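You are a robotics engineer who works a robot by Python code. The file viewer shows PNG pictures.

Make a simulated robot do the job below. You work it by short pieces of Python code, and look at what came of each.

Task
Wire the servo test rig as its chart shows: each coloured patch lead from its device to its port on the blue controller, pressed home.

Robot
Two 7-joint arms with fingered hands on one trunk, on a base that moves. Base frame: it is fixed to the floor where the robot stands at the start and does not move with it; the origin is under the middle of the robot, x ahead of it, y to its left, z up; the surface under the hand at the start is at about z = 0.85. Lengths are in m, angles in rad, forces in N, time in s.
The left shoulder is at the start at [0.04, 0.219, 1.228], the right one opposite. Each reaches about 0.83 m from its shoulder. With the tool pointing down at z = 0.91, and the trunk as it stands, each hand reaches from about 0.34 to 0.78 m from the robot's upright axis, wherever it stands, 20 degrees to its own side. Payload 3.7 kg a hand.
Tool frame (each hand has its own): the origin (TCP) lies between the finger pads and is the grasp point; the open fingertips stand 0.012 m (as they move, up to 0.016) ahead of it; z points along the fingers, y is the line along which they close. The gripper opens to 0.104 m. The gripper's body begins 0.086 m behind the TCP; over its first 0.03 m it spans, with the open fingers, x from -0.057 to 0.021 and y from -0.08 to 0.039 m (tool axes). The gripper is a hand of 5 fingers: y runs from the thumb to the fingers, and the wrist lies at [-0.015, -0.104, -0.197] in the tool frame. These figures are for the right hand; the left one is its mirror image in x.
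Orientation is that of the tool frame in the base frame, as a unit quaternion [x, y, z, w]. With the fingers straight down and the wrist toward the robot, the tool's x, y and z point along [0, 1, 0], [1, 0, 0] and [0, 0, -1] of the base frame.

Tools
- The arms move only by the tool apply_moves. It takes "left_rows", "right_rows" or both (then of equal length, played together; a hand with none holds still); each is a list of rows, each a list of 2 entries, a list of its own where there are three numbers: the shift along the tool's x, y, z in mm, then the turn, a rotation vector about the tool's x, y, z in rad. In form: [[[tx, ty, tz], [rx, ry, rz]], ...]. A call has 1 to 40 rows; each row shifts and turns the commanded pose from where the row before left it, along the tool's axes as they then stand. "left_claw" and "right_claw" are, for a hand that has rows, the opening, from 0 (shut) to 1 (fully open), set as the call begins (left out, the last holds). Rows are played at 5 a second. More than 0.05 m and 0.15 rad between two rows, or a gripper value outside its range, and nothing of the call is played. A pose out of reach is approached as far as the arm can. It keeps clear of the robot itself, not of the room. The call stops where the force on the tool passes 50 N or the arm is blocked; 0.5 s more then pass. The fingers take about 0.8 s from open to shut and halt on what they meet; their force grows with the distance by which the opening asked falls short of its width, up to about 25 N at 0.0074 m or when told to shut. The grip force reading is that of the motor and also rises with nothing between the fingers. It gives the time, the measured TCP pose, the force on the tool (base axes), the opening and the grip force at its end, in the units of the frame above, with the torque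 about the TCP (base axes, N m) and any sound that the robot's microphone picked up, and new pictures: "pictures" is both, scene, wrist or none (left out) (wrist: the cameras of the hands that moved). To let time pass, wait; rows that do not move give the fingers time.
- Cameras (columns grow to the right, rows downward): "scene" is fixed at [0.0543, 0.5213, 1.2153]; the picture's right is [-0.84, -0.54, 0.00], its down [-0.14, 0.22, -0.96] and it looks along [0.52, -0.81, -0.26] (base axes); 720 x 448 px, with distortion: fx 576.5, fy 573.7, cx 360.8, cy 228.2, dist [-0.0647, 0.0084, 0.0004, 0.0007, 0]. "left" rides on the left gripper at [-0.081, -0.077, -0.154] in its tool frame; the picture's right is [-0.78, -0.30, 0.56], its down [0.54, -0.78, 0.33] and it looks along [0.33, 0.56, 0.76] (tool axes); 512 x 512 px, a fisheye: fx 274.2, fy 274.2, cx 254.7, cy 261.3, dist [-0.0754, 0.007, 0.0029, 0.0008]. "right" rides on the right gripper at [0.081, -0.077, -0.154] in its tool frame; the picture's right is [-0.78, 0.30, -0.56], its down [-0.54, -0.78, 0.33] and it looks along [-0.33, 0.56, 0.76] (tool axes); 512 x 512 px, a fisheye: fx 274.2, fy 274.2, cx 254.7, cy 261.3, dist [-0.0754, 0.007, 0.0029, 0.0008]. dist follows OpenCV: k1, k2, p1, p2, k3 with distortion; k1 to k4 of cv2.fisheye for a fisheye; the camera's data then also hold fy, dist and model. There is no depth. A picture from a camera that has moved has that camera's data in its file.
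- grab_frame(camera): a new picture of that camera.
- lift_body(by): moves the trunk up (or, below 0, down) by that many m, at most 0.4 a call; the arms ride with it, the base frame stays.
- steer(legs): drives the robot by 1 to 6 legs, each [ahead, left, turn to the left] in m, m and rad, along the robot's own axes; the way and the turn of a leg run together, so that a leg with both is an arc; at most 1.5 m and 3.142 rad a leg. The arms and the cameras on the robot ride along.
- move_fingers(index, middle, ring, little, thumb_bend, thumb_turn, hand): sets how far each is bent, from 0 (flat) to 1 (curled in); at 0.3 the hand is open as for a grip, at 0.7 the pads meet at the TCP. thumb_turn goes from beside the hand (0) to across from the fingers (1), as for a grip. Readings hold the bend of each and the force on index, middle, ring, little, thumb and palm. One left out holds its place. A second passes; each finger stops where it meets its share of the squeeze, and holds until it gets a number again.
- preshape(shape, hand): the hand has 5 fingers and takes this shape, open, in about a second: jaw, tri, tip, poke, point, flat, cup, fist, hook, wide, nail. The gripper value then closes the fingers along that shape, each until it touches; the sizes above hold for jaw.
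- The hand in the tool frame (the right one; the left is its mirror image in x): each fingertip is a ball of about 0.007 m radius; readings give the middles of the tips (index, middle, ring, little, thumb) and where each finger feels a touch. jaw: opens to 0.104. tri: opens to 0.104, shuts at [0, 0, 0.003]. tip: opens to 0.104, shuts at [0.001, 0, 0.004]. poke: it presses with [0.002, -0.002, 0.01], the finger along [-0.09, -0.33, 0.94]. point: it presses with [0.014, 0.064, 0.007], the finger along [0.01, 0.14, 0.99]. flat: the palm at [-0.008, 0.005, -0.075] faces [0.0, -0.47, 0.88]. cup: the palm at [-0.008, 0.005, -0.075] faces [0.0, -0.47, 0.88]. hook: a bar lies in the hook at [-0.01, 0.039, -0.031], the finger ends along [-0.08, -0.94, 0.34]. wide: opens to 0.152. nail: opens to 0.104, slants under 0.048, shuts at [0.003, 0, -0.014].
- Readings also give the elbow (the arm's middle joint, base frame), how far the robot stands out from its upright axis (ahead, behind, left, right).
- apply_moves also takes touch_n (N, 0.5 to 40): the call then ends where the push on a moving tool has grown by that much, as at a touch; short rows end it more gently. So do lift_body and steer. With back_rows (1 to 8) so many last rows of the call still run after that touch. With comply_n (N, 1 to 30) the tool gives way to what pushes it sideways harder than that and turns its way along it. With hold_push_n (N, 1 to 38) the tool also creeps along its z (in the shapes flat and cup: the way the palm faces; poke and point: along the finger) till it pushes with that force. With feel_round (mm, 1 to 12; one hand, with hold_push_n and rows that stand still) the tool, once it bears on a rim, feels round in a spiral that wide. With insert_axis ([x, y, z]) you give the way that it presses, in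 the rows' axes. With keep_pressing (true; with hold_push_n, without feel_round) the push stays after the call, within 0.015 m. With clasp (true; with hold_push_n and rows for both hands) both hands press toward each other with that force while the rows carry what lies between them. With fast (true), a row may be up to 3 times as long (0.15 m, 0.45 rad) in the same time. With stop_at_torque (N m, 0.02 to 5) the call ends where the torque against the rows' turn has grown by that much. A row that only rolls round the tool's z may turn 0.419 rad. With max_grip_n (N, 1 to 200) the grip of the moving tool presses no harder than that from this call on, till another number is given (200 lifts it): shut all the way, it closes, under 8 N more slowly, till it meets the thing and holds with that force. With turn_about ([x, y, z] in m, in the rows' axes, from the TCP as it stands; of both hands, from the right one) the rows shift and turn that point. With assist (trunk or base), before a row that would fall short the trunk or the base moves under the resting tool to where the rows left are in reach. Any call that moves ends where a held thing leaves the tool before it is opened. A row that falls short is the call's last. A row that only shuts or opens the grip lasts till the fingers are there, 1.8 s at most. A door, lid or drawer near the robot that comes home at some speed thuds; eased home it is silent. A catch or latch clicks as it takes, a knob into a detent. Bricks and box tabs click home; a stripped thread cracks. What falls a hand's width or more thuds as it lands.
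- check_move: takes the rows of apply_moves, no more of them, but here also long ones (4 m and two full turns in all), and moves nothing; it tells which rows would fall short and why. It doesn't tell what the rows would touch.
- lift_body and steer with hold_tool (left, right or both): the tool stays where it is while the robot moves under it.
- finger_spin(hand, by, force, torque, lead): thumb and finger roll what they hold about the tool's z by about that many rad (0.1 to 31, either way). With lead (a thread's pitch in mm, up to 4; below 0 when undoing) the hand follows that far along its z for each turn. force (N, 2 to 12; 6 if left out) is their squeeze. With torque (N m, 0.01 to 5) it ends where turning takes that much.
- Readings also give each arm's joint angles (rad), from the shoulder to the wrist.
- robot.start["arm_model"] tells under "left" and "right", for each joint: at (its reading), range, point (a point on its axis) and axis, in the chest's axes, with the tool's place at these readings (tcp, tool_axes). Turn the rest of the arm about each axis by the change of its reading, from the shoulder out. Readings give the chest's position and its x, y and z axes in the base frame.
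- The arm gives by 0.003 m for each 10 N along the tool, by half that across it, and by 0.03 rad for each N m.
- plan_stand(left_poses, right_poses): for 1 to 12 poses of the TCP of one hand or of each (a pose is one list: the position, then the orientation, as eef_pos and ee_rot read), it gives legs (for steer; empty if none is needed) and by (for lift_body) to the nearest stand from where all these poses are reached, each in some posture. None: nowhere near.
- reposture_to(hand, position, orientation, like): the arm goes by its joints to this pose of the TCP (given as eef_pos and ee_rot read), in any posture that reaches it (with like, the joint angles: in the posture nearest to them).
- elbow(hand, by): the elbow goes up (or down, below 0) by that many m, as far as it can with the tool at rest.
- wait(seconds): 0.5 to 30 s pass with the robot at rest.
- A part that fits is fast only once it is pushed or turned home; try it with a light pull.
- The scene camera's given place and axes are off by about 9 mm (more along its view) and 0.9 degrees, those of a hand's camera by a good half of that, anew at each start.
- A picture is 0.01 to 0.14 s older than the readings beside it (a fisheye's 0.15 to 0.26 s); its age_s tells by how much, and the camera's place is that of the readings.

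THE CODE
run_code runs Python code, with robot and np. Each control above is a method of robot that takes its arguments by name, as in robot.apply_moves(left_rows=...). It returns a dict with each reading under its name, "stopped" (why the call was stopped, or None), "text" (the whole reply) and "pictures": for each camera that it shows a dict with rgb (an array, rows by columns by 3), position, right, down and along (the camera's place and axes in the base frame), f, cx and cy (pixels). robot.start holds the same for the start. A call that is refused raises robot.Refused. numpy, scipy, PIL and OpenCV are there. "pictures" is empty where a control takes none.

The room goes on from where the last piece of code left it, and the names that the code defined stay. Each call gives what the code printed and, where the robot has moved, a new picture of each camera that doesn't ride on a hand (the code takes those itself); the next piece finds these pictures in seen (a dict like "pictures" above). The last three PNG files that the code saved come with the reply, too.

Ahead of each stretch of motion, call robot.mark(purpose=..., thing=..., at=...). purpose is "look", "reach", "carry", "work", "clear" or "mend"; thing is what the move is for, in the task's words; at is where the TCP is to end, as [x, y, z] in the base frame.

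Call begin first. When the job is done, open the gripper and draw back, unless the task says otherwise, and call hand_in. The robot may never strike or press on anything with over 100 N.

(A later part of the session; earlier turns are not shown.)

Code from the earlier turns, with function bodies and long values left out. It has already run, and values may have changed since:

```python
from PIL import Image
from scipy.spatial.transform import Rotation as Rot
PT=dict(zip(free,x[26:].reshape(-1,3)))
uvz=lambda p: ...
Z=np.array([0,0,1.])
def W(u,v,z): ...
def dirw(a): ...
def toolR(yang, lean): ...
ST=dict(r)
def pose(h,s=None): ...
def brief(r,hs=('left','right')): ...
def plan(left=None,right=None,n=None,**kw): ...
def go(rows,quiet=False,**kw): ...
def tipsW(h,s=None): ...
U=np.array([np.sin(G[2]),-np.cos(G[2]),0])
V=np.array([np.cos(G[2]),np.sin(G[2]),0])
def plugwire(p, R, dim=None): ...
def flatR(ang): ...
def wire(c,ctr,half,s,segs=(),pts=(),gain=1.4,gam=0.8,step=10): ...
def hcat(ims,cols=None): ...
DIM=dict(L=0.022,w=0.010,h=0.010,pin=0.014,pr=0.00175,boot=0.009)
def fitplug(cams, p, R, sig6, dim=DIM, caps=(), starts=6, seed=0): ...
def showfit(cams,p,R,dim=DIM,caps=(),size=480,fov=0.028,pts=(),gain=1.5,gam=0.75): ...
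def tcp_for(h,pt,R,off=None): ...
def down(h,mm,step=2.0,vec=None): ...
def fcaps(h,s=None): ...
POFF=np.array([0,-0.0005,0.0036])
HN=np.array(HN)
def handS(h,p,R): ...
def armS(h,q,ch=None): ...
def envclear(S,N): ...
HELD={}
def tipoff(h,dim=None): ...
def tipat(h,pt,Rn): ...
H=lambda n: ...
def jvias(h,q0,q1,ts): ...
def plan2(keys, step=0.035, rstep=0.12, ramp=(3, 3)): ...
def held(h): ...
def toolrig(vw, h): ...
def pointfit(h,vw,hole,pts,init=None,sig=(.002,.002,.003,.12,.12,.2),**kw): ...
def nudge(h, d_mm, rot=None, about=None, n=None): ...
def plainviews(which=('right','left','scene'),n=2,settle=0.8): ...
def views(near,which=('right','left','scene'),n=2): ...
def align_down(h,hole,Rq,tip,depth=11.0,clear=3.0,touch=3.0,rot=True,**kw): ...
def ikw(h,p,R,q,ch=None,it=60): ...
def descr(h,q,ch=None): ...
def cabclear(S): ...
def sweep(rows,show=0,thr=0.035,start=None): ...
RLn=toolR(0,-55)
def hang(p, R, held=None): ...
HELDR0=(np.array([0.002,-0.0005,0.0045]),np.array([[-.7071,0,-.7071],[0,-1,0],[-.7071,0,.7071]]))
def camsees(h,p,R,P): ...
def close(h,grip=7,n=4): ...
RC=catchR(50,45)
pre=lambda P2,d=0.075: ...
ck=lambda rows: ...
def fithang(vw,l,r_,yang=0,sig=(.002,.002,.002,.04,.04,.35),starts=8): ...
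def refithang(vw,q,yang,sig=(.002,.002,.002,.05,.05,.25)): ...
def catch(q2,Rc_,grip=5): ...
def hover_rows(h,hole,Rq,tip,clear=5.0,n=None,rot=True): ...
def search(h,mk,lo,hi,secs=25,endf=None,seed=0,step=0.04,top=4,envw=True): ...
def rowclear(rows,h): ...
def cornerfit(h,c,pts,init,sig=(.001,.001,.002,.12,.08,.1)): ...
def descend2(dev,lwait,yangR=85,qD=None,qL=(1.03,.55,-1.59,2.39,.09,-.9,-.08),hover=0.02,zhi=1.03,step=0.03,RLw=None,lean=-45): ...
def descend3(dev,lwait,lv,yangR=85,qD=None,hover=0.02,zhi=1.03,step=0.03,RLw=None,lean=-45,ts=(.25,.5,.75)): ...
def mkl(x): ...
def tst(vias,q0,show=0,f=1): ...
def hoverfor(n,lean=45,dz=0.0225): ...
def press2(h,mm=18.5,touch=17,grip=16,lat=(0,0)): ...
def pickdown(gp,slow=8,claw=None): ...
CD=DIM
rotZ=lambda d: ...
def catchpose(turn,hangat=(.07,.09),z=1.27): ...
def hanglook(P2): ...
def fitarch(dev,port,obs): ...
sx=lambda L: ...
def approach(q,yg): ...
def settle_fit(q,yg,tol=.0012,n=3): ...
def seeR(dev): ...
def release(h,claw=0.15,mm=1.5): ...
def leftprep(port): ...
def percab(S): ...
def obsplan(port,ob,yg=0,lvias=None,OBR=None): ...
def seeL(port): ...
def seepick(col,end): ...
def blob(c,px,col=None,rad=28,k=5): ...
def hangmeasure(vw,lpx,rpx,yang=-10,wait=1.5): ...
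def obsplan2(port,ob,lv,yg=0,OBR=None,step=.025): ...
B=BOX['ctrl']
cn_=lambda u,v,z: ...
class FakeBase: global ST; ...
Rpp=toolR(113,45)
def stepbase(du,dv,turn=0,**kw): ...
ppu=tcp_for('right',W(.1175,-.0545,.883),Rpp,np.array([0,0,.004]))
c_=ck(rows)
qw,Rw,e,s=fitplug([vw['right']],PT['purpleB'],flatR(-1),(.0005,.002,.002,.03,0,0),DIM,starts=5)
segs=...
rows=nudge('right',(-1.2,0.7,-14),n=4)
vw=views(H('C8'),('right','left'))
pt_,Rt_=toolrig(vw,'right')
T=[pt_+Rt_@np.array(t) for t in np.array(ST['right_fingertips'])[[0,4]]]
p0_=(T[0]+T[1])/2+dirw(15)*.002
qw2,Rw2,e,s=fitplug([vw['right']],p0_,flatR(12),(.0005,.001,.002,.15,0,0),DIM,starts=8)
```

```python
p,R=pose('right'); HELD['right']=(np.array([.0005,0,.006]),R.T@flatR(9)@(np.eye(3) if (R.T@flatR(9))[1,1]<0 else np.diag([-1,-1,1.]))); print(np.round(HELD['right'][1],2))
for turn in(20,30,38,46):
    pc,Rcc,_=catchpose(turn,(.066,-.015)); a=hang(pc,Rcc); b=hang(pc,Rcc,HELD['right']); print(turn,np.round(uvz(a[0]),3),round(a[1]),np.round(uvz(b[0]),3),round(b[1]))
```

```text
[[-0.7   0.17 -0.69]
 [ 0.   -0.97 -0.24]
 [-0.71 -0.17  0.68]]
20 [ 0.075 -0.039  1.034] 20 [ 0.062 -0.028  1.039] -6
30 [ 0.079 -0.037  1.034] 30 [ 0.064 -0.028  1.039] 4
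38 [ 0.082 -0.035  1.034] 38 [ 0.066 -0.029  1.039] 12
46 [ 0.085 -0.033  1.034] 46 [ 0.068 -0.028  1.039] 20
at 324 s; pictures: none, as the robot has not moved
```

```python
Rcc=rotZ(56)@RC; pc=W(.085,.03,1.27); a=hang(pc,Rcc,HELD['right'])[0]-pc; a[2]=0; P2=pc+rotZ(-19)@a*.74-Z*.238; print(uvz(P2))
def mk(x): return [(p+Z*.04-V*.002,R),(W(x[7],x[0],1.04),toolR(x[1],x[2])),(W(x[3],x[4],1.19),toolR(x[5],x[6])),(pc,Rcc)]
x=search('right',mk,[-.058,105,10,.09,-.045,120,-15,.09],[-.042,140,45,.14,-.02,160,25,.14],secs=15,step=.03)
pl0,Rl0=pose('left'); pe=pre(P2)-U*.005; print(uvz(pl0),uvz(pe))
vl3=[(pl0+(pe-pl0)*t,RLn) for t in(.0,.0,.12,1)]
rows=plan2(dict(right=mk(x),left=vl3),step=.03,ramp=(3,6)); st3=sweep(rows,show=4); print(ck(rows))
pl_=tcp_for('left',P2,toolR(-15,-55),POFF); print(descr('left',ikw('left',pl_,toolR(-15,-55),st3['left'][2])[0]))
```

```text
[ 0.0645 -0.011   1.032 ]
  sc 0.53 [ -0.042 115.708  17.096   0.118  -0.045 149.435  10.857   0.09 ] margin 0.18 rows 20 dq 0.20 [ 1.12  0.85 -0.06  1.44  1.75 -1.61 -0.44]
  sc 0.51 [ -0.043 119.08   16.198   0.108  -0.045 153.819   5.682   0.092] margin 0.17 rows 19 dq 0.23 [ 1.12  0.88 -0.1   1.44  1.78 -1.58 -0.44]
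  sc 0.49 [ -0.042 117.207  12.435   0.118  -0.045 156.157   6.778   0.09 ] margin 0.17 rows 20 dq 0.22 [ 1.12  0.88 -0.1   1.44  1.78 -1.58 -0.44]
  sc 0.49 [ -0.043 119.451  15.785   0.106  -0.045 153.74    4.317   0.09 ] margin 0.17 rows 19 dq 0.23 [ 1.12  0.88 -0.1   1.44  1.78 -1.58 -0.44]
[-0.1144 -0.1112  1.0721] [ 0.0338 -0.0837  1.0416]
   0 True sep 0.310 [ 0.47  0.9  -1.04  2.17 -0.13 -1.69  0.63] [ 1.03  0.39 -1.1   2.2   0.69 -1.11 -0.58]
   4 True sep 0.251 [ 0.61  0.96 -0.8   2.34  0.25 -1.8   0.57] [ 1.03  0.38 -1.1   2.21  0.68 -1.12 -0.57]
   8 True sep 0.218 [ 0.79  1.06 -0.39  2.24  1.02 -1.72  0.4 ] [ 1.03  0.38 -1.1   2.2   0.68 -1.11 -0.57]
   12 True sep 0.253 [ 1.06  1.07 -0.25  1.97  1.5  -1.81 -0.13] [ 1.03  0.33 -1.13  2.18  0.64 -1.13 -0.56]
   16 True sep 0.252 [ 1.11  0.96 -0.11  1.63  1.7  -1.7  -0.34] [ 1.02  0.1  -1.21  2.01  0.49 -1.14 -0.51]
   20 True sep 0.259 [ 1.12  0.86 -0.06  1.45  1.75 -1.62 -0.43] [ 1.01 -0.06 -1.27  1.85  0.41 -1.12 -0.48]
   21 True sep 0.260 [ 1.12  0.85 -0.06  1.44  1.75 -1.61 -0.44] [ 1.01 -0.07 -1.27  1.84  0.4  -1.12 -0.48]
  rows 22 near: [(0.006, 'r:ctrl', 'index', 0), (0.01, 'r:table', 'index', 0), (0.029, 'r:lead', 'orange', 'index', 0)]
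  end right [ 1.12  0.85 -0.06  1.44  1.75 -1.61 -0.44] elbow [ 0.29 -0.19  1.14] min margin 0.18
  end left [ 1.01 -0.07 -1.27  1.84  0.4  -1.12 -0.48] elbow [-0.34 -0.29  1.05] min margin 0.31
  sep [0.31 0.27 0.22 0.22 0.25 0.25 0.26 0.26]
every row is in reach
[ 1.2  -0.1  -1.32  1.43  0.95 -0.71 -0.95] elbow [-0.33 -0.27  1.1 ] margin 0.30 clear (0.249, 'ctrl') trunk 0.13
at 324 s; pictures: scene
```

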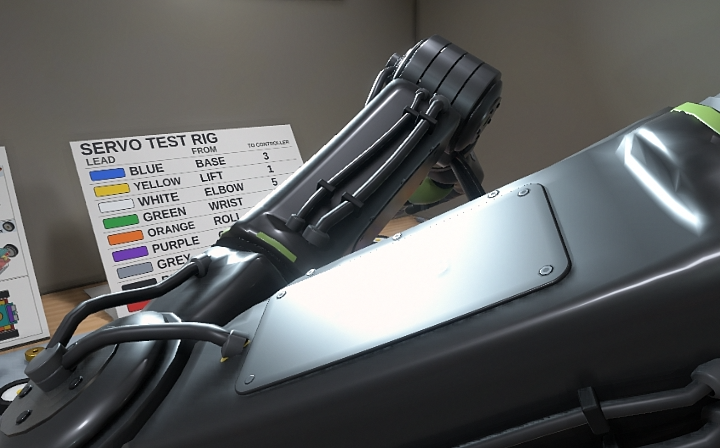

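```python
pe=pre(P2,.088)-U*.003; vl3=[(pl0+(pe-pl0)*t,RLn) for t in(.0,.0,.12,1)]
rows=plan2(dict(right=mk(x),left=vl3),step=.027,ramp=(3,6)); c_=ck(rows); assert c_.startswith('every')
robot.mark(purpose='carry',thing='purple lead',at=[float(x) for x in pc])
def setgrip(h,n): return dict(max_grip_n=n,**{h+'_claw':0.0})
r=go(rows,left_claw=0.3,right_claw=0.0,max_grip_n=20)
vw=hanglook(P2)
```

```text
t 329.6 stopped: None
  > right_touch: [[0.0015, 0.005, 0.0028], -, -, -, [0.0008, -0.0058, 0.0028]]
  > left joints allow a turn about the tool's z of: [1.571, -0.873]
  > right joints allow a turn about the tool's z of: [3.491, -0.873]
  right uvz [0.0834 0.0331 1.2692] F [-0.3 -0.2  0. ] T [ 0.01 -0.04 -0.02] open 0.0084 grip 9.0 ff [7.7, 0.1, 0.1, 0.0, 7.9, 0.1] 
     q [1.136, 0.904, -0.148, 1.452, 1.805, -1.546, -0.438] elbow [ 0.305 -0.191  1.149] tips [0.0015, 0.0104, 0.0033] [0.0007, -0.0107, 0.0027]
  left uvz [ 0.0329 -0.096   1.0438] F [-0.8  0.2 -1. ] T [ 0.02 -0.01  0.01] open 0.0312 grip 0.0 ff [0.0, 0.0, 0.0, 0.0, 0.0, 0.0] 
     q [1.072, -0.04, -1.314, 1.901, 0.408, -1.138, -0.389] elbow [-0.347 -0.288  1.066] tips [-0.0002, 0.0227, 0.0048] [-0.0003, -0.025, 0.0027]
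at 333 s; pictures: scene, a.png, b.png
```

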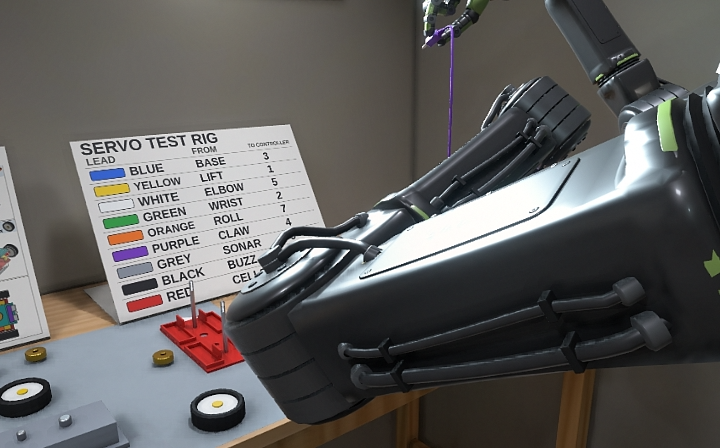

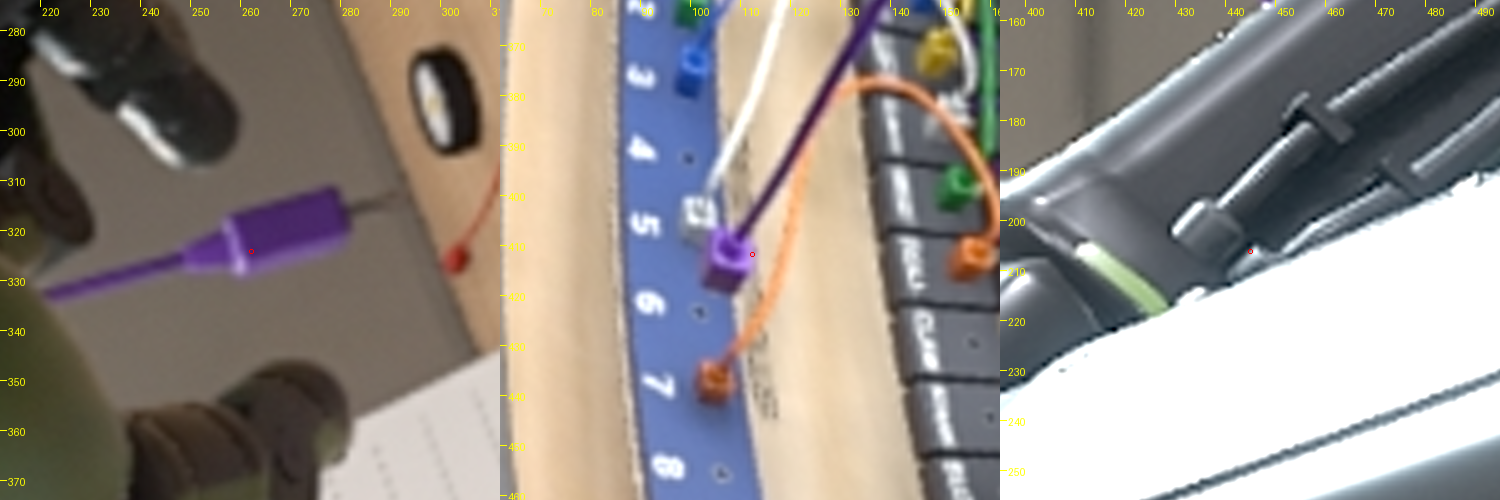

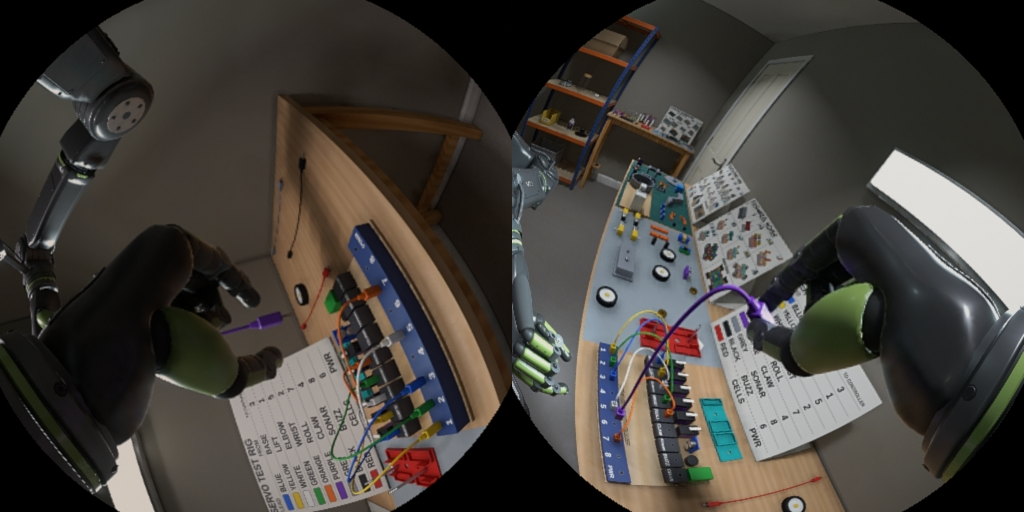

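```python
q,Rq,ya=hangmeasure(vw,(270,320),(107.5,423),yang=0,wait=1.0)
def catchflow(q,ya,col):
    robot.mark(purpose='reach',thing='free plug of the %s lead'%col,at=[float(x) for x in tcp_for('left',q,RLn,POFF)])
    vw=approach(q,ya); q2,Rq2,ya2=refithang(vw,q,ya,sig=(.002,.002,.002,.03,.03,.15)); ok=np.linalg.norm((q2-q)[:2])<.003
    if not ok: q2,ya2,ok=settle_fit(q2,ya2)
    Image.open('a.png').save('b.png'); c=None
    if ok:
        catch(q2+Z*.0005+V*.0005,toolR(ya2,-55)); brief(ST,['left'])
        c=plainviews(('right',))['right']; c['caps']=fcaps('right')
        hcat(showfit([c],*held('right'),CD,size=700,fov=0.025,gain=1.2,pts=tipsW('right')[[0,4]])).save('c.png')
    return c
```

```text
[269.7449 320.3163] [ 97.2417 416.8133]
tri [ 0.0661 -0.0282  1.0235] [array([ 0.6, -6.6]), array([ 1.8, -3.9])] fit [ 0.0626 -0.0257  1.0246] axis [-0.    0.01 -1.  ] yang -24 score -179
at 334 s; pictures: scene, a.png
```

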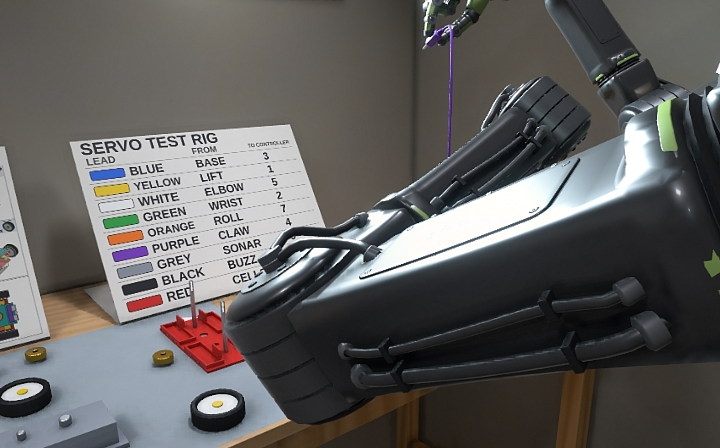

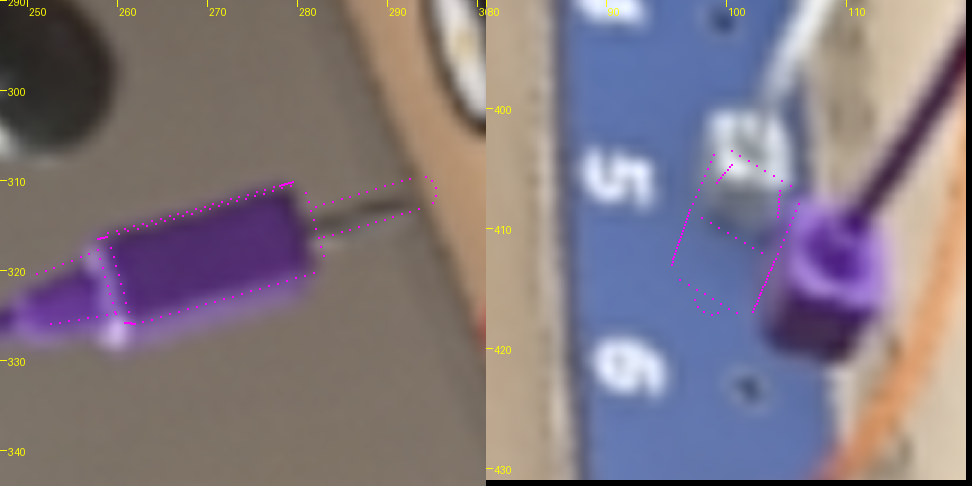

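```python
vw=plainviews(('left','right'))
for k in vw: vw[k]['caps']=[]
q,Rq,ya=fithang(vw,(270,320),(108.3,414.8),yang=0,sig=(.0015,.0015,.0015,.03,.03,.25))
Image.open('a.png').save('d.png')
if abs(ya)<20 and np.linalg.norm(q-P2)<.025: c=catchflow(q,ya,'purple')
```

```text
tri [ 0.0658 -0.0151  1.0234] [array([ 0.1, -0.6]), array([ 0.2, -0.4])] fit [ 0.0664 -0.0158  1.023 ] axis [-0. -0. -1.] yang -14 score -219
every row is in reach
fit [ 0.0663 -0.0149  1.0217] axis [ 0.01 -0.   -1.  ] yang -6 score -258 pinch [ 0.0621 -0.0337  1.0241]
left open 0.0039 ff [5.1, 0.1, 0.0, 0.1, 5.1, 0.0] tips [-0.0013, 0.0102, 0.0052] [-0.0001, -0.0113, 0.0026] F [-0.08, -0.22, -0.14] ['left_touch: [[-0.0017, 0.0059, 0.0041], -, -, -, [0.0002, -0.0048, 0.0037]]']
left holds [-1.  -0.8  4.6] [-0.82 -0.04  0.57] y [0.02 0.99 0.1 ] score -183
t 340.3 stopped: None
  > left_mean force: [-0.08, -0.22, -0.14]
  > left_touch: [[-0.0017, 0.0059, 0.0041], -, -, -, [0.0002, -0.0048, 0.0037]]
  > right_mean force: [0.01, -0.2, -0.4]
  > right_touch: [[0.0021, 0.005, 0.0031], -, -, -, [0.0012, -0.0067, 0.0029]]
  > left joints allow a turn about the tool's z of: [1.047, -0.873]
  left uvz [ 0.0649 -0.0198  1.0254] F [ 0.1 -0.8  0.6] T [-0.02  0.01  0.01] open 0.0039 grip 5.0 ff [5.1, 0.1, 0.0, 0.1, 5.1, 0.0] 
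     q [1.342, -0.105, -1.529, 1.497, 0.67, -0.688, -0.401] elbow [-0.336 -0.26   1.143] tips [-0.0013, 0.0102, 0.0052] [-0.0001, -0.0113, 0.0026]
at 340 s; pictures: scene, b.png, a.png, c.png
```

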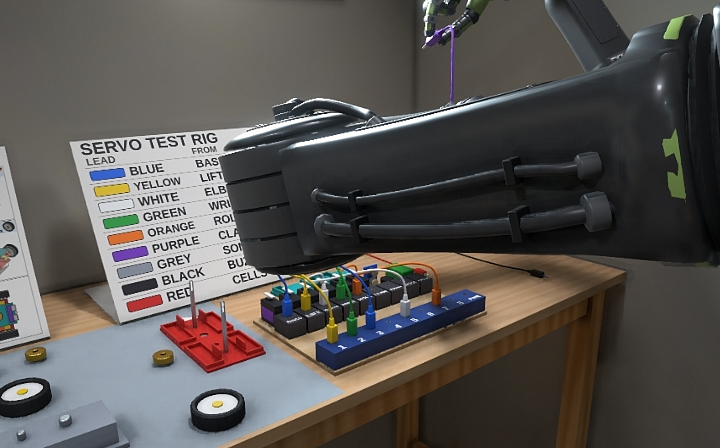

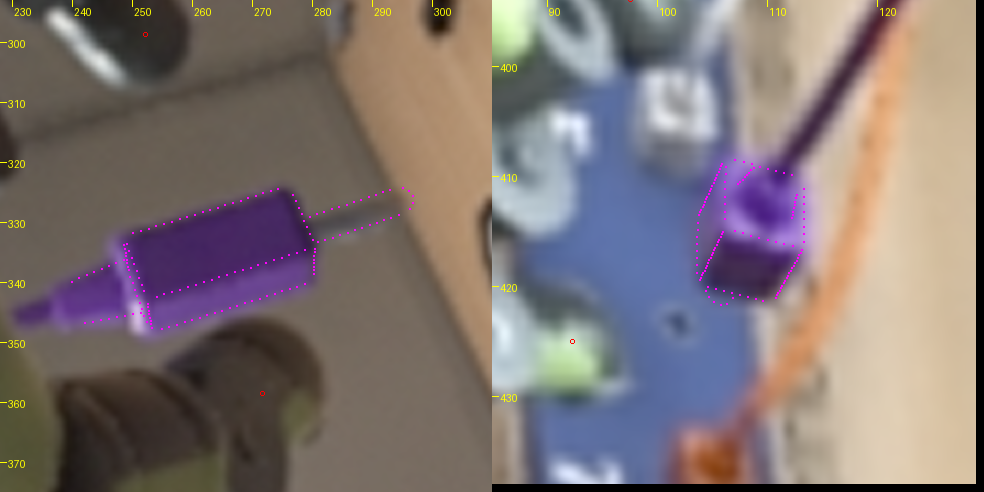

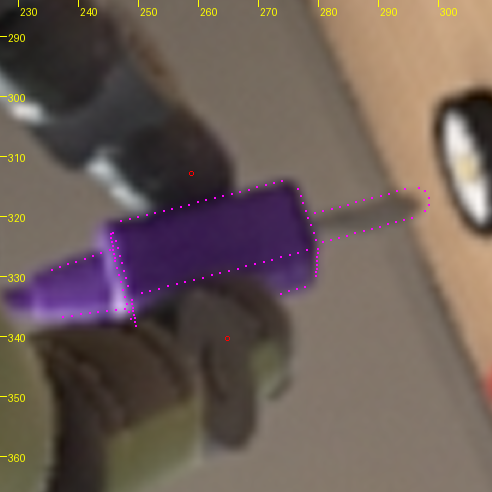

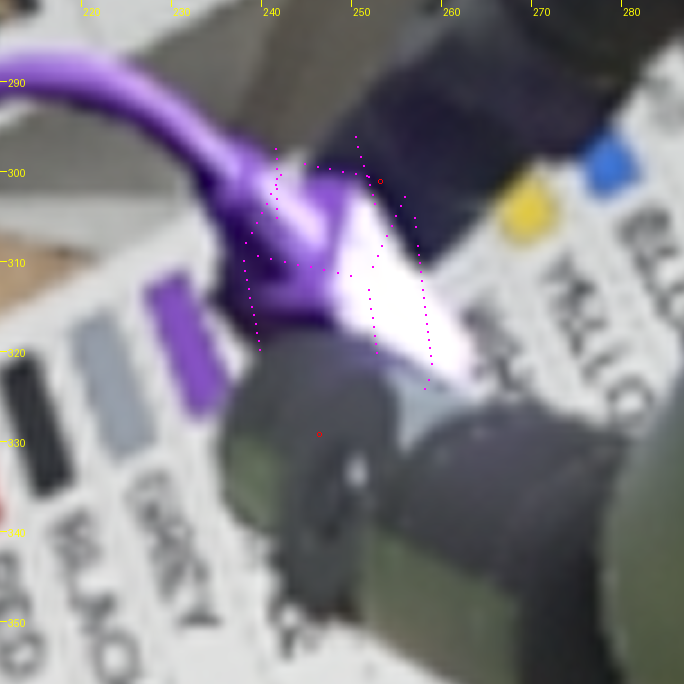

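```python
ims=cornerfit('right',c,[((1,-1,-1),(251,301)),((1,1,-1),(246.7,315.7)),((-1,1,-1),(234.7,314.3)),((1,-1,1),(263,319)),('boot',(235.5,300))],(np.array([.0012,.0003,.0052]),Rot.from_rotvec([0,np.radians(-12),0]).as_matrix()@HELDR0[1]),sig=(.001,.001,.001,.12,.2,.06))
s_=plainviews(('scene',))['scene']; hcat(ims+showfit([s_],*held('right'),DIM,size=600,fov=.03)).save('a.png')
def sceneblocked(st,P):
    e=np.array(s_['position']); out=[]
    for h in st:
        S=np.vstack([armS(h,st[h][2]),handS(h,*st[h][:2])[-12:]]); d=P-e; t=np.clip((S[:,:3]-e)@d/(d@d),0,1); out.append(round(float((np.linalg.norm(e+t[:,None]*d-S[:,:3],axis=1)-S[:,3]).min()),3))
    return out
for yg in(62,70,78):
    for dz in(-.005,-.015):
        pT,RT=tipat('right',H('D6')+Z*dz,toolR(yg,-45)); S=handS('right',pT,RT); print(yg,dz,envclear(S,HN)[:4],cabclear(S)[:2],'lean %.0f'%np.degrees(np.arccos(-RT[2,2])))
lw=W(-.032,-.035,.96); lv=[(W(.055,-.025,1.03),toolR(-4,-55)),(W(.035,-.03,1.035),RLn),(W(.005,-.035,1.035),RLn)]
rows=descend3('D6',lw,lv,yangR=72,qD=(.5,.8,-.4,1.7,.5,-.8,1.4),hover=.012); st=sweep(rows,show=4); print(ck(rows)); print('scene view',sceneblocked(st,H('D6')+Z*.012))
print('left cam sees',camsees('left',*st['left'][:2],H('D6')),camsees('left',*st['left'][:2],H('D6')+Z*.027))
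```

```text
[-0.1  1.2 -0.1 -0.9 -0.8 -0.2  0.2 -0.3  0.5  0.2] right holds [ 0.7 -0.6  5.2] [-0.87 -0.02  0.5 ] y [-0.   -1.   -0.04]
62 -0.005 [(0.004, 'dev', 'little'), (0.012, 'servo', 'index'), (0.014, 'sonar', 'index'), (0.023, 'horn', 'index')] (0.022, 'orange') lean 60
62 -0.015 [(-0.006, 'dev', 'little'), (0.006, 'servo', 'index'), (0.012, 'sonar', 'index'), (0.02, 'ctrl', 'palm')] (0.019, 'orange') lean 60
70 -0.005 [(0.004, 'dev', 'little'), (0.011, 'servo', 'index'), (0.011, 'sonar', 'index'), (0.015, 'bat', 'little')] (0.024, 'orange') lean 60
70 -0.015 [(-0.006, 'dev', 'little'), (0.005, 'servo', 'index'), (0.008, 'sonar', 'index'), (0.013, 'bat', 'ring')] (0.024, 'orange') lean 60
78 -0.005 [(0.004, 'dev', 'little'), (0.006, 'bat', 'little'), (0.007, 'sonar', 'middle'), (0.011, 'servo', 'index')] (0.025, 'orange') lean 60
78 -0.015 [(-0.006, 'dev', 'little'), (0.002, 'sonar', 'middle'), (0.003, 'bat', 'little'), (0.004, 'servo', 'index')] (0.025, 'orange') lean 60
   0 True sep 0.246 [ 1.12  0.91 -0.15  1.46  1.8  -1.53 -0.42] [ 1.34 -0.11 -1.53  1.49  0.67 -0.68 -0.4 ]
   4 True sep 0.214 [ 1.01  0.93 -0.19  1.51  1.66 -1.38 -0.13] [ 1.33 -0.09 -1.52  1.53  0.64 -0.72 -0.37]
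   8 True sep 0.182 [ 0.86  0.94 -0.23  1.57  1.45 -1.19  0.28] [ 1.31 -0.07 -1.5   1.59  0.56 -0.8  -0.3 ]
   12 True sep 0.173 [ 0.64  0.92 -0.22  1.67  1.16 -0.98  0.78] [ 1.31  0.01 -1.49  1.69  0.55 -0.84 -0.28]
   16 True sep 0.169 [ 0.32  0.78 -0.1   1.78  0.87 -0.77  1.22] [ 1.26  0.17 -1.48  1.8   0.5  -0.76 -0.27]
   20 True sep 0.174 [ 0.22  0.69 -0.18  1.64  0.84 -0.56  1.1 ] [ 1.19  0.18 -1.51  1.77  0.44 -0.72 -0.27]
   21 True sep 0.175 [ 0.22  0.69 -0.19  1.62  0.84 -0.54  1.09] [ 1.19  0.18 -1.51  1.77  0.43 -0.72 -0.27]
  rows 22 near: [(0.021, 'r:dev', 'little', 21), (0.021, 'r:sonar', 'index', 21), (0.022, 'r:bat', 'little', 21), (0.023, 'r:lead', 'orange', 'thumb', 21), (0.027, 'r:servo', 'index', 21), (0.029, 'r:horn', 'index', 21)]
  end right [ 0.22  0.69 -0.19  1.62  0.84 -0.54  1.09] elbow [ 0.29 -0.32  0.98] min margin 0.48
  end left [ 1.19  0.18 -1.51  1.77  0.43 -0.72 -0.27] elbow [-0.42 -0.29  1.1 ] min margin 0.29
  sep [0.25 0.22 0.2  0.18 0.17 0.17 0.17 0.18]
every row is in reach
scene view [-0.056, 0.163]
left cam sees [323. 295.] [305. 300.]
at 340 s; pictures: scene, a.png
```

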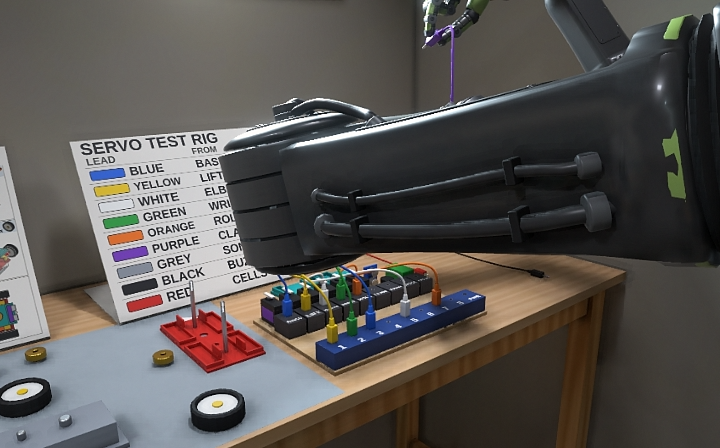

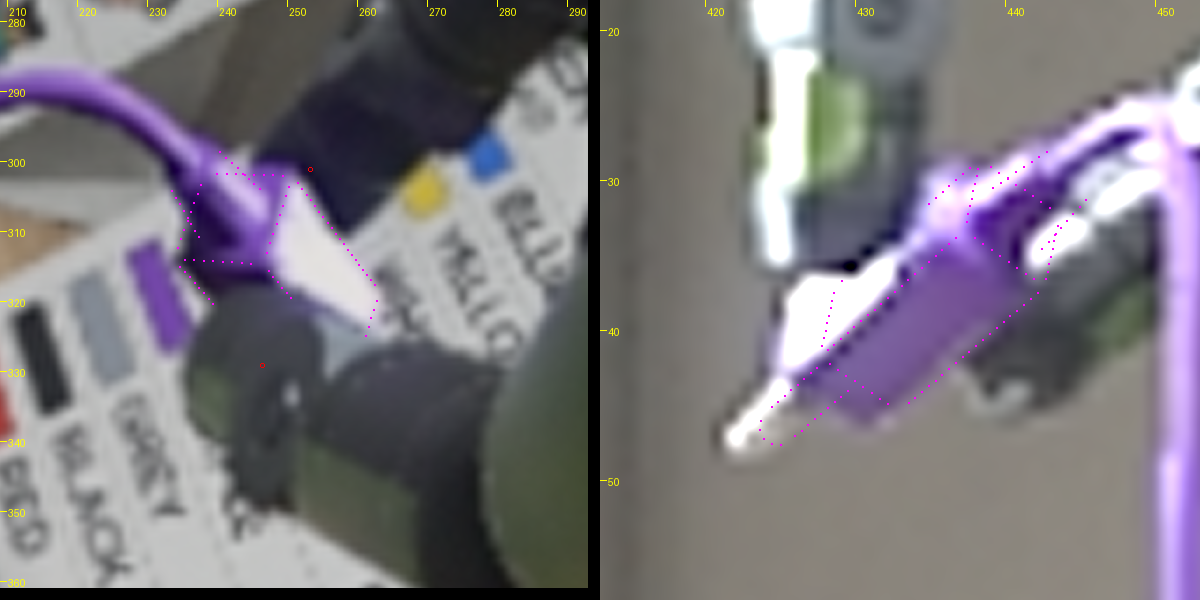

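```python
cur={h:[*pose(h),np.array(ST[h+'_joint angles'])] for h in('left','right')}; print('now',sceneblocked(cur,H('D6')+Z*.012))
def descend4(dev,RT,pLs,hover=.012,zhi=1.03,qD=None,step=.03):
    q0=np.array(ST['right_joint angles']); pT=H(dev)+Z*hover-RT@tipoff('right'); pHi=pT.copy(); pHi[2]=zhi; pHi+=U*0.015+V*0.005
    qT,ok=ikw('right',pT,RT,qD); qH,ok2=ikw('right',pHi,RT,qT); vj=jvias('right',q0,qH,(.25,.5,.75))
    return plan2(dict(right=vj+[(pHi,RT),(pT,RT)],left=pLs),step=step,rstep=0.11)
pl0,Rl0=pose('left')
for pe,yg in((W(0,-.035,1.025),-3),(W(-.02,-.035,1.04),-6),(W(.01,-.04,1.03),-6)):
    RLw=toolR(yg,-55); pLs=[(pl0+(pe-pl0)*t,RLw) for t in(.15,.4,.7,.95,1)]
    rows=descend4('D6',toolR(72,-56),pLs,qD=(.5,.8,-.4,1.7,.5,-.8,1.4)); st=sweep(rows); print('scene view',sceneblocked(st,H('D6')+Z*.012),'left cam sees',camsees('left',*st['left'][:2],H('D6')),camsees('left',*st['left'][:2],H('D6')+Z*.027))
```

```text
now [-0.011, 0.391]
  rows 22 near: [(0.021, 'r:lead', 'orange', 'thumb', 21), (0.021, 'r:sonar', 'index', 21), (0.026, 'r:bat', 'little', 21), (0.026, 'r:dev', 'little', 21), (0.026, 'r:servo', 'index', 21), (0.028, 'r:horn', 'index', 21)]
  end right [ 0.27  0.72 -0.23  1.64  0.77 -0.62  1.16] elbow [ 0.3  -0.31  0.99] min margin 0.47
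  end left [ 1.31  0.09 -1.51  1.72  0.59 -0.75 -0.34] elbow [-0.39 -0.27  1.13] min margin 0.29
  sep [0.25 0.22 0.2  0.18 0.17 0.16 0.16 0.18]
scene view [-0.029, 0.162] left cam sees [354. 309.] [337. 315.]
  rows 22 near: [(0.021, 'r:lead', 'orange', 'thumb', 21), (0.021, 'r:sonar', 'index', 21), (0.026, 'r:bat', 'little', 21), (0.026, 'r:dev', 'little', 21), (0.026, 'r:servo', 'index', 21), (0.028, 'r:horn', 'index', 21)]
  end right [ 0.27  0.72 -0.23  1.64  0.77 -0.62  1.16] elbow [ 0.3  -0.31  0.99] min margin 0.47
  end left [ 1.37  0.16 -1.52  1.75  0.73 -0.68 -0.42] elbow [-0.42 -0.28  1.15] min margin 0.29
  sep [0.25 0.22 0.19 0.17 0.17 0.16 0.17 0.19]
scene view [-0.024, 0.162] left cam sees [358. 299.] [342. 305.]
  rows 22 near: [(0.021, 'r:lead', 'orange', 'thumb', 21), (0.021, 'r:sonar', 'index', 21), (0.026, 'r:bat', 'little', 21), (0.026, 'r:dev', 'little', 21), (0.026, 'r:servo', 'index', 21), (0.028, 'r:horn', 'index', 21)]
  end right [ 0.27  0.72 -0.23  1.64  0.77 -0.62  1.16] elbow [ 0.3  -0.31  0.99] min margin 0.47
  end left [ 1.33  0.08 -1.52  1.71  0.65 -0.72 -0.38] elbow [-0.39 -0.27  1.14] min margin 0.29
  sep [0.25 0.22 0.2  0.18 0.17 0.16 0.17 0.19]
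scene view [-0.024, 0.162] left cam sees [361. 321.] [345. 327.]
at 340 s; pictures: none, as the robot has not moved
```

```python
pe=W(0,-.038,1.042); RLw=toolR(-6,-55); pLs=[(pl0+(pe-pl0)*t,RLw) for t in(.15,.4,.7,.95,1)]
rows=descend4('D6',toolR(72,-56.5),pLs,qD=(.5,.8,-.4,1.7,.5,-.8,1.4)); st=sweep(rows); c_=ck(rows); print(c_); assert c_.startswith('every')
robot.mark(purpose='carry',thing='purple lead to the CLAW socket',at=[float(x) for x in st['right'][0]])
r=go(rows)
vw,q,Rq,tip=seeR('D6')
```

```text
rows 22 near: [(0.021, 'r:lead', 'orange', 'thumb', 21), (0.021, 'r:sonar', 'index', 21), (0.025, 'r:bat', 'little', 21), (0.025, 'r:dev', 'little', 21), (0.026, 'r:servo', 'index', 21), (0.028, 'r:horn', 'index', 21)]
  end right [ 0.26  0.71 -0.23  1.64  0.78 -0.61  1.16] elbow [ 0.3  -0.31  0.99] min margin 0.47
  end left [ 1.36  0.11 -1.51  1.73  0.7  -0.71 -0.4 ] elbow [-0.4  -0.27  1.15] min margin 0.29
  sep [0.25 0.22 0.19 0.17 0.16 0.16 0.17 0.19]
every row is in reach
t 345.3 stopped: None
  > left_touch: [[-0.0007, 0.0046, 0.0039], -, -, -, [-0.0009, -0.006, 0.004]]
  > right_touch: [[0.001, 0.0059, 0.0029], -, -, -, [0.0014, -0.0049, 0.0039]]
  > left joints allow a turn about the tool's z of: [1.745, -1.222]
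  > right joints allow a turn about the tool's z of: [2.618, -0.349]
  right uvz [0.0347 0.1073 0.9209] F [-0.5 -0.3 -0.4] T [-0.02  0.    0.01] open 0.0087 grip 8.7 ff [8.1, 0.1, 0.0, 0.1, 8.2, 0.0] 
     q [0.257, 0.707, -0.209, 1.655, 0.782, -0.635, 1.15] elbow [ 0.295 -0.307  0.987] tips [0.0006, 0.0102, 0.0035] [0.0007, -0.0107, 0.0027]
  left uvz [-0.0004 -0.0349  1.0432] F [-0.   0.7  0.3] T [ 0.01 -0.01 -0.01] open 0.0038 grip 5.1 ff [5.4, 0.0, 0.1, 0.1, 5.5, 0.0] 
     q [1.363, 0.105, -1.499, 1.73, 0.695, -0.726, -0.394] elbow [-0.397 -0.268  1.148] tips [-0.0013, 0.0102, 0.0052] [-0.0006, -0.0118, 0.0032]
  cam [-1.  -0.5  2.5  0.9  0.6  1.7] C4(0.93 1.2,2.8 r0.1) C5(0.85 1.8,3.2 r0.5) C6(0.96 2.2,2.7 r0.3) C7(0.93 2.4,2.7 r0.2) C8(0.98 2.7,2.2 r0.1) D2(0.94 0.2,1.7 r0.1) D3(0.96 0.2,1.8 r0.2) D4(0.95 0.7,1.8 r0.1) D5(0.92 0.8,2.1 r0.4)
  cam [ 1.  -0.6 -0.6  0.8  0.9 -1.1] C4(0.96 -1.4,1.2 r0.1) C5(0.96 -1.6,0.9 r0.3) C6(1.00 -1.3,0.9 r0.1) C7(0.98 -1.2,1.0 r0.0) C8(0.99 -1.1,1.0 r0.1) D2(0.94 -1.3,0.8 r0.0) D3(0.82 -1.1,1.2 r0.4) D4(0.99 -1.3,0.7 r0.0) D5(0.98 -1.2,0.8 r0.0) D7(0.89 -1.1,0.9 r0.2) D8(0.95 -0.9,0.6 r0.2)
right axis [ 0.057 -0.04  -0.998] | tip-hole mm [-1.8 -0.8 13.3] | in tool [ 0.7 -0.6  5.2] [-0.87 -0.02  0.5 ] y [-0.   -1.   -0.04]
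at 345 s; pictures: scene, a.png, b.png
```

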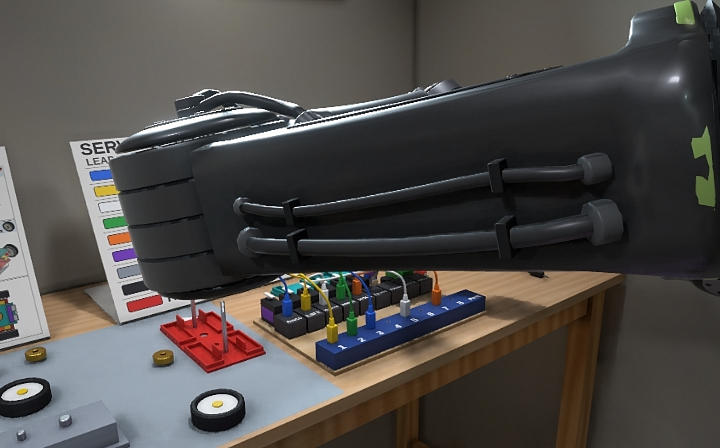

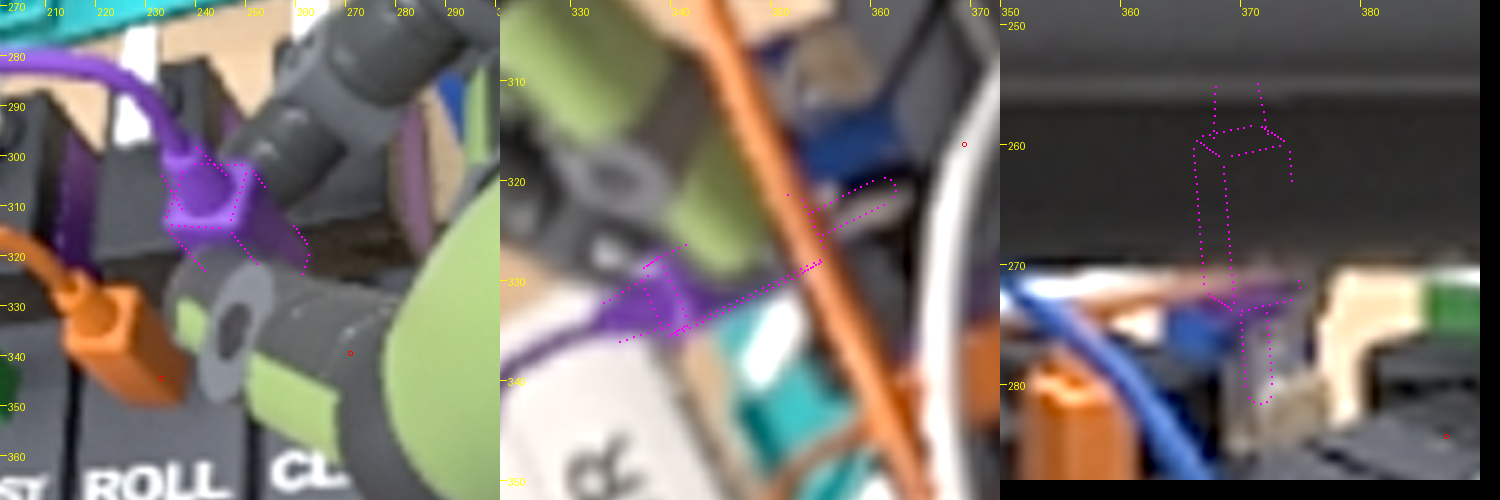

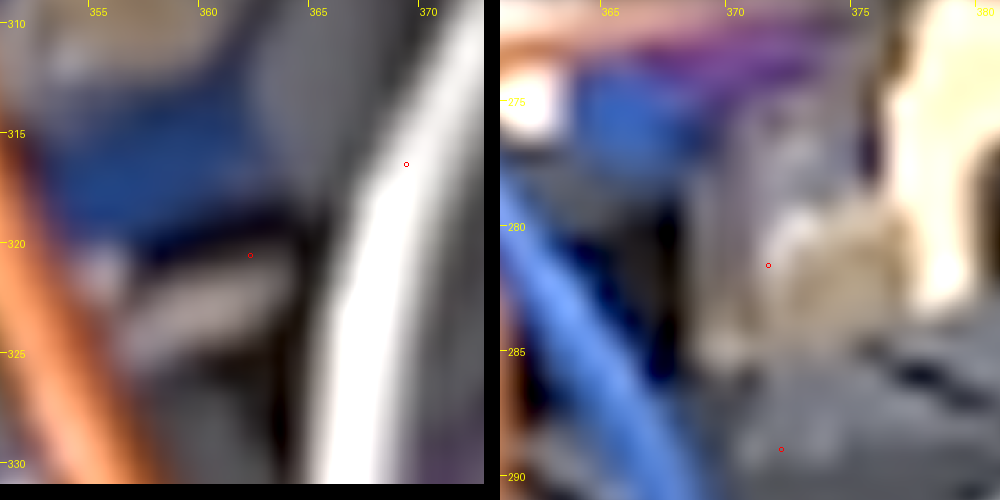

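```python
q,Rq,tip=pointfit('right',vw,'D6',[('left','tip',(363,322),.35),('scene','tip',(370.8,282.1),.5),('left','rear',(339.8,332.3),.8)],sig=(.002,.002,.002,.04,.04,.05),save=None,store=False)
robot.mark(purpose='work',thing='purple plug into the CLAW socket',at=[float(x) for x in pose('right')[0]-Z*.027])
r=go(hover_rows('right','D6',Rq,tip,clear=4,rot=False),quiet=True)
vw,q,Rq,tip=seeR('D6')
```

```text
resid [('l', 'tip', [(-0.1), (-0.1)]), ('s', 'tip', [(-0.0), (-0.4)]), ('l', 'rear', [(0.7), (-0.0)])]
right axis [ 0.027 -0.047 -0.999] | tip-hole mm [-4.  -1.1 11.9] | in tool [ 0.2 -1.1  7. ] [-0.85 -0.04  0.52] y [ 0.01 -1.   -0.05]
  cam [-2.3 -1.9 -0.4  0.9  0.1  2.8] C4(0.90 4.2,2.1 r0.1) C5(0.86 4.8,1.8 r0.5) C8(0.97 3.2,0.2 r0.2) D2(0.96 2.9,2.4 r0.3) D3(0.96 2.9,2.6 r0.1) D4(0.95 3.2,2.7 r0.1) D5(0.93 3.3,2.6 r0.1)
  cam [ 1.  -0.7 -0.5  0.   1.4 -1. ] C4(0.96 -1.6,1.1 r0.2) C5(0.96 -1.6,0.8 r0.2) C6(1.00 -1.4,0.9 r0.0) C7(0.98 -1.2,0.9 r0.1) C8(0.99 -1.1,1.0 r0.2) D2(0.93 -1.3,0.7 r0.1) D3(0.83 -1.2,0.8 r0.2) D4(0.98 -1.3,0.7 r0.0) D5(0.97 -1.3,0.7 r0.1) D7(0.89 -1.4,0.4 r0.3) D8(0.95 -1.1,0.3 r0.3)
right axis [ 0.057 -0.041 -0.998] | tip-hole mm [2.5 1.  5.7] | in tool [ 0.7 -0.6  5.2] [-0.87 -0.02  0.5 ] y [-0.   -1.   -0.04]
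at 346 s; pictures: scene, a.png, b.png
```

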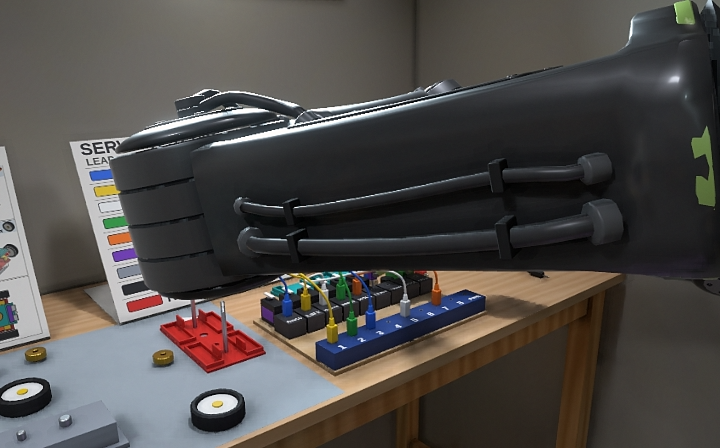

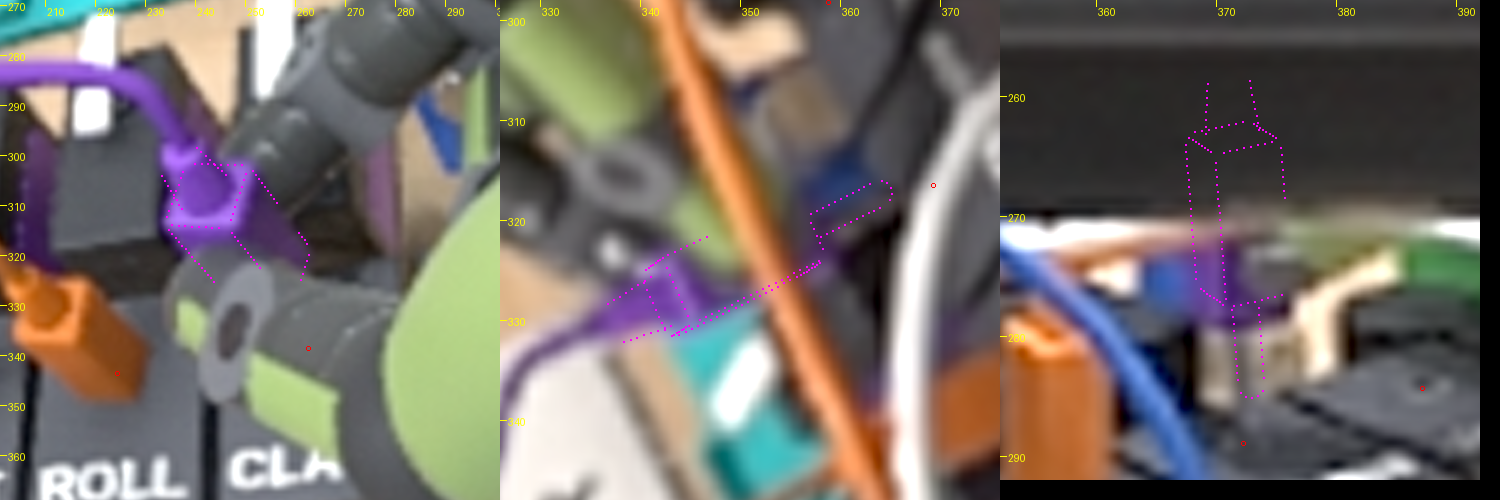

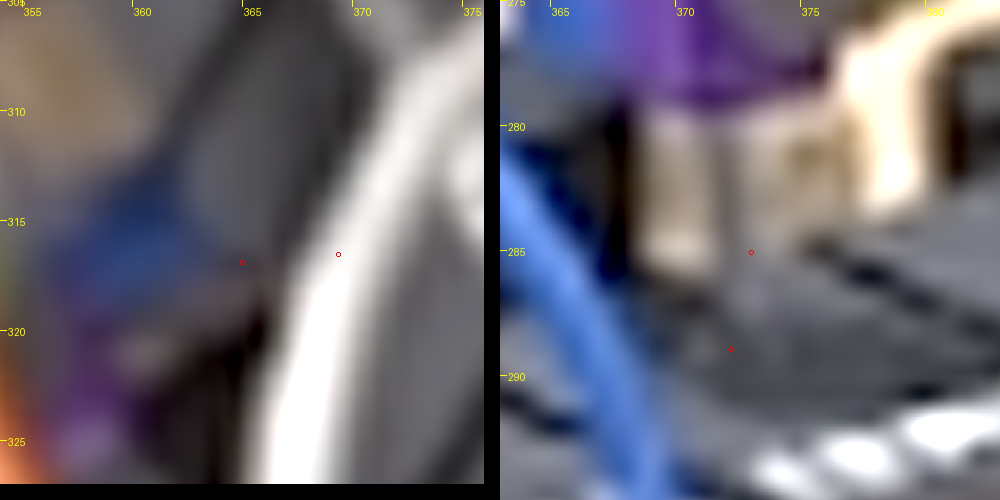

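```python
q,Rq,tip=pointfit('right',vw,'D6',[('left','tip',(365.3,318.2),.4),('left','neck',(358.3,321.5),.7),('scene','tip',(372.3,285.6),.35),('scene','neck',(371.9,278.6),.35)],sig=(.002,.002,.002,.04,.04,.05),save=None,store=False)
r=align_down('right','D6',Rq,tip,depth=7.5,rot=False)
vw,q,Rq,tip=seeR('D6')
```

```text
resid [('l', 'tip', [(0.5), (-0.4)]), ('l', 'neck', [(-0.3), (0.1)]), ('s', 'tip', [(-0.1), (-0.0)]), ('s', 'neck', [(-0.1), (-0.7)])]
right axis [ 0.049 -0.024 -0.998] | tip-hole mm [1.  1.1 3.5] | in tool [-0.6 -1.3  7.3] [-0.86 -0.01  0.51] y [-0.01 -1.   -0.03]
t 348.7 stopped: stopped in row 10 (right hand): the force on the tool changed by as much as was asked; the commanded pose now lies on the row's line, as far along as the tool got
  > left_touch: [[-0.001, 0.005, 0.0036], -, -, -, [-0.0002, -0.0057, 0.004]]
  > right_touch: [[0.0021, 0.0055, 0.0046], -, -, -, [0.0017, -0.0055, 0.003]]
  > right joints allow a turn about the tool's z of: [2.618, -0.175]
  > stopped in row 10 (right hand): the force on the tool changed by as much as was asked; the commanded pose now lies on the row's line, as far along as the tool got
  right uvz [0.0372 0.1073 0.9048] F [-0.5 -0.4  0.1] T [-0.02 -0.05 -0.01] open 0.0085 grip 14.4 ff [11.4, 0.0, 0.0, 0.0, 12.3, 0.1] 
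     q [0.244, 0.698, -0.222, 1.616, 0.798, -0.592, 1.117] elbow [ 0.293 -0.311  0.98 ] tips [0.002, 0.0095, 0.0043] [0.0024, -0.0096, 0.0023]
tip now (by arm) mm [-1.1  0.3 -3.1]
  cam [-0.8  0.1  1.2  0.4  1.2  1.8] C4(0.91 0.8,1.3 r0.0) C5(0.89 1.7,1.3 r0.5) C8(0.97 2.2,0.6 r0.2) D2(0.96 0.1,0.7 r0.1) D3(0.95 0.2,0.7 r0.1) D4(0.96 0.3,0.7 r0.2) D5(0.93 0.7,0.7 r0.1)
  cam [ 0.9 -0.8 -0.6  0.3  1.4 -1.1] C4(0.96 -1.6,1.2 r0.2) C5(0.97 -1.6,0.9 r0.2) C6(1.00 -1.4,1.0 r0.1) C7(0.98 -1.2,1.0 r0.1) C8(0.99 -1.1,1.1 r0.2) D2(0.93 -1.4,0.8 r0.1) D3(0.82 -1.3,0.9 r0.1) D4(0.98 -1.3,0.8 r0.0) D5(0.98 -1.3,0.8 r0.0) D7(0.86 -1.2,0.7 r0.0) D8(0.92 -1.1,0.3 r0.4)
right axis [ 0.058 -0.042 -0.997] | tip-hole mm [ 0.8 -0.4 -3.4] | in tool [ 0.7 -0.6  5.2] [-0.87 -0.02  0.5 ] y [-0.   -1.   -0.04]
at 349 s; pictures: scene, a.png, b.png
```

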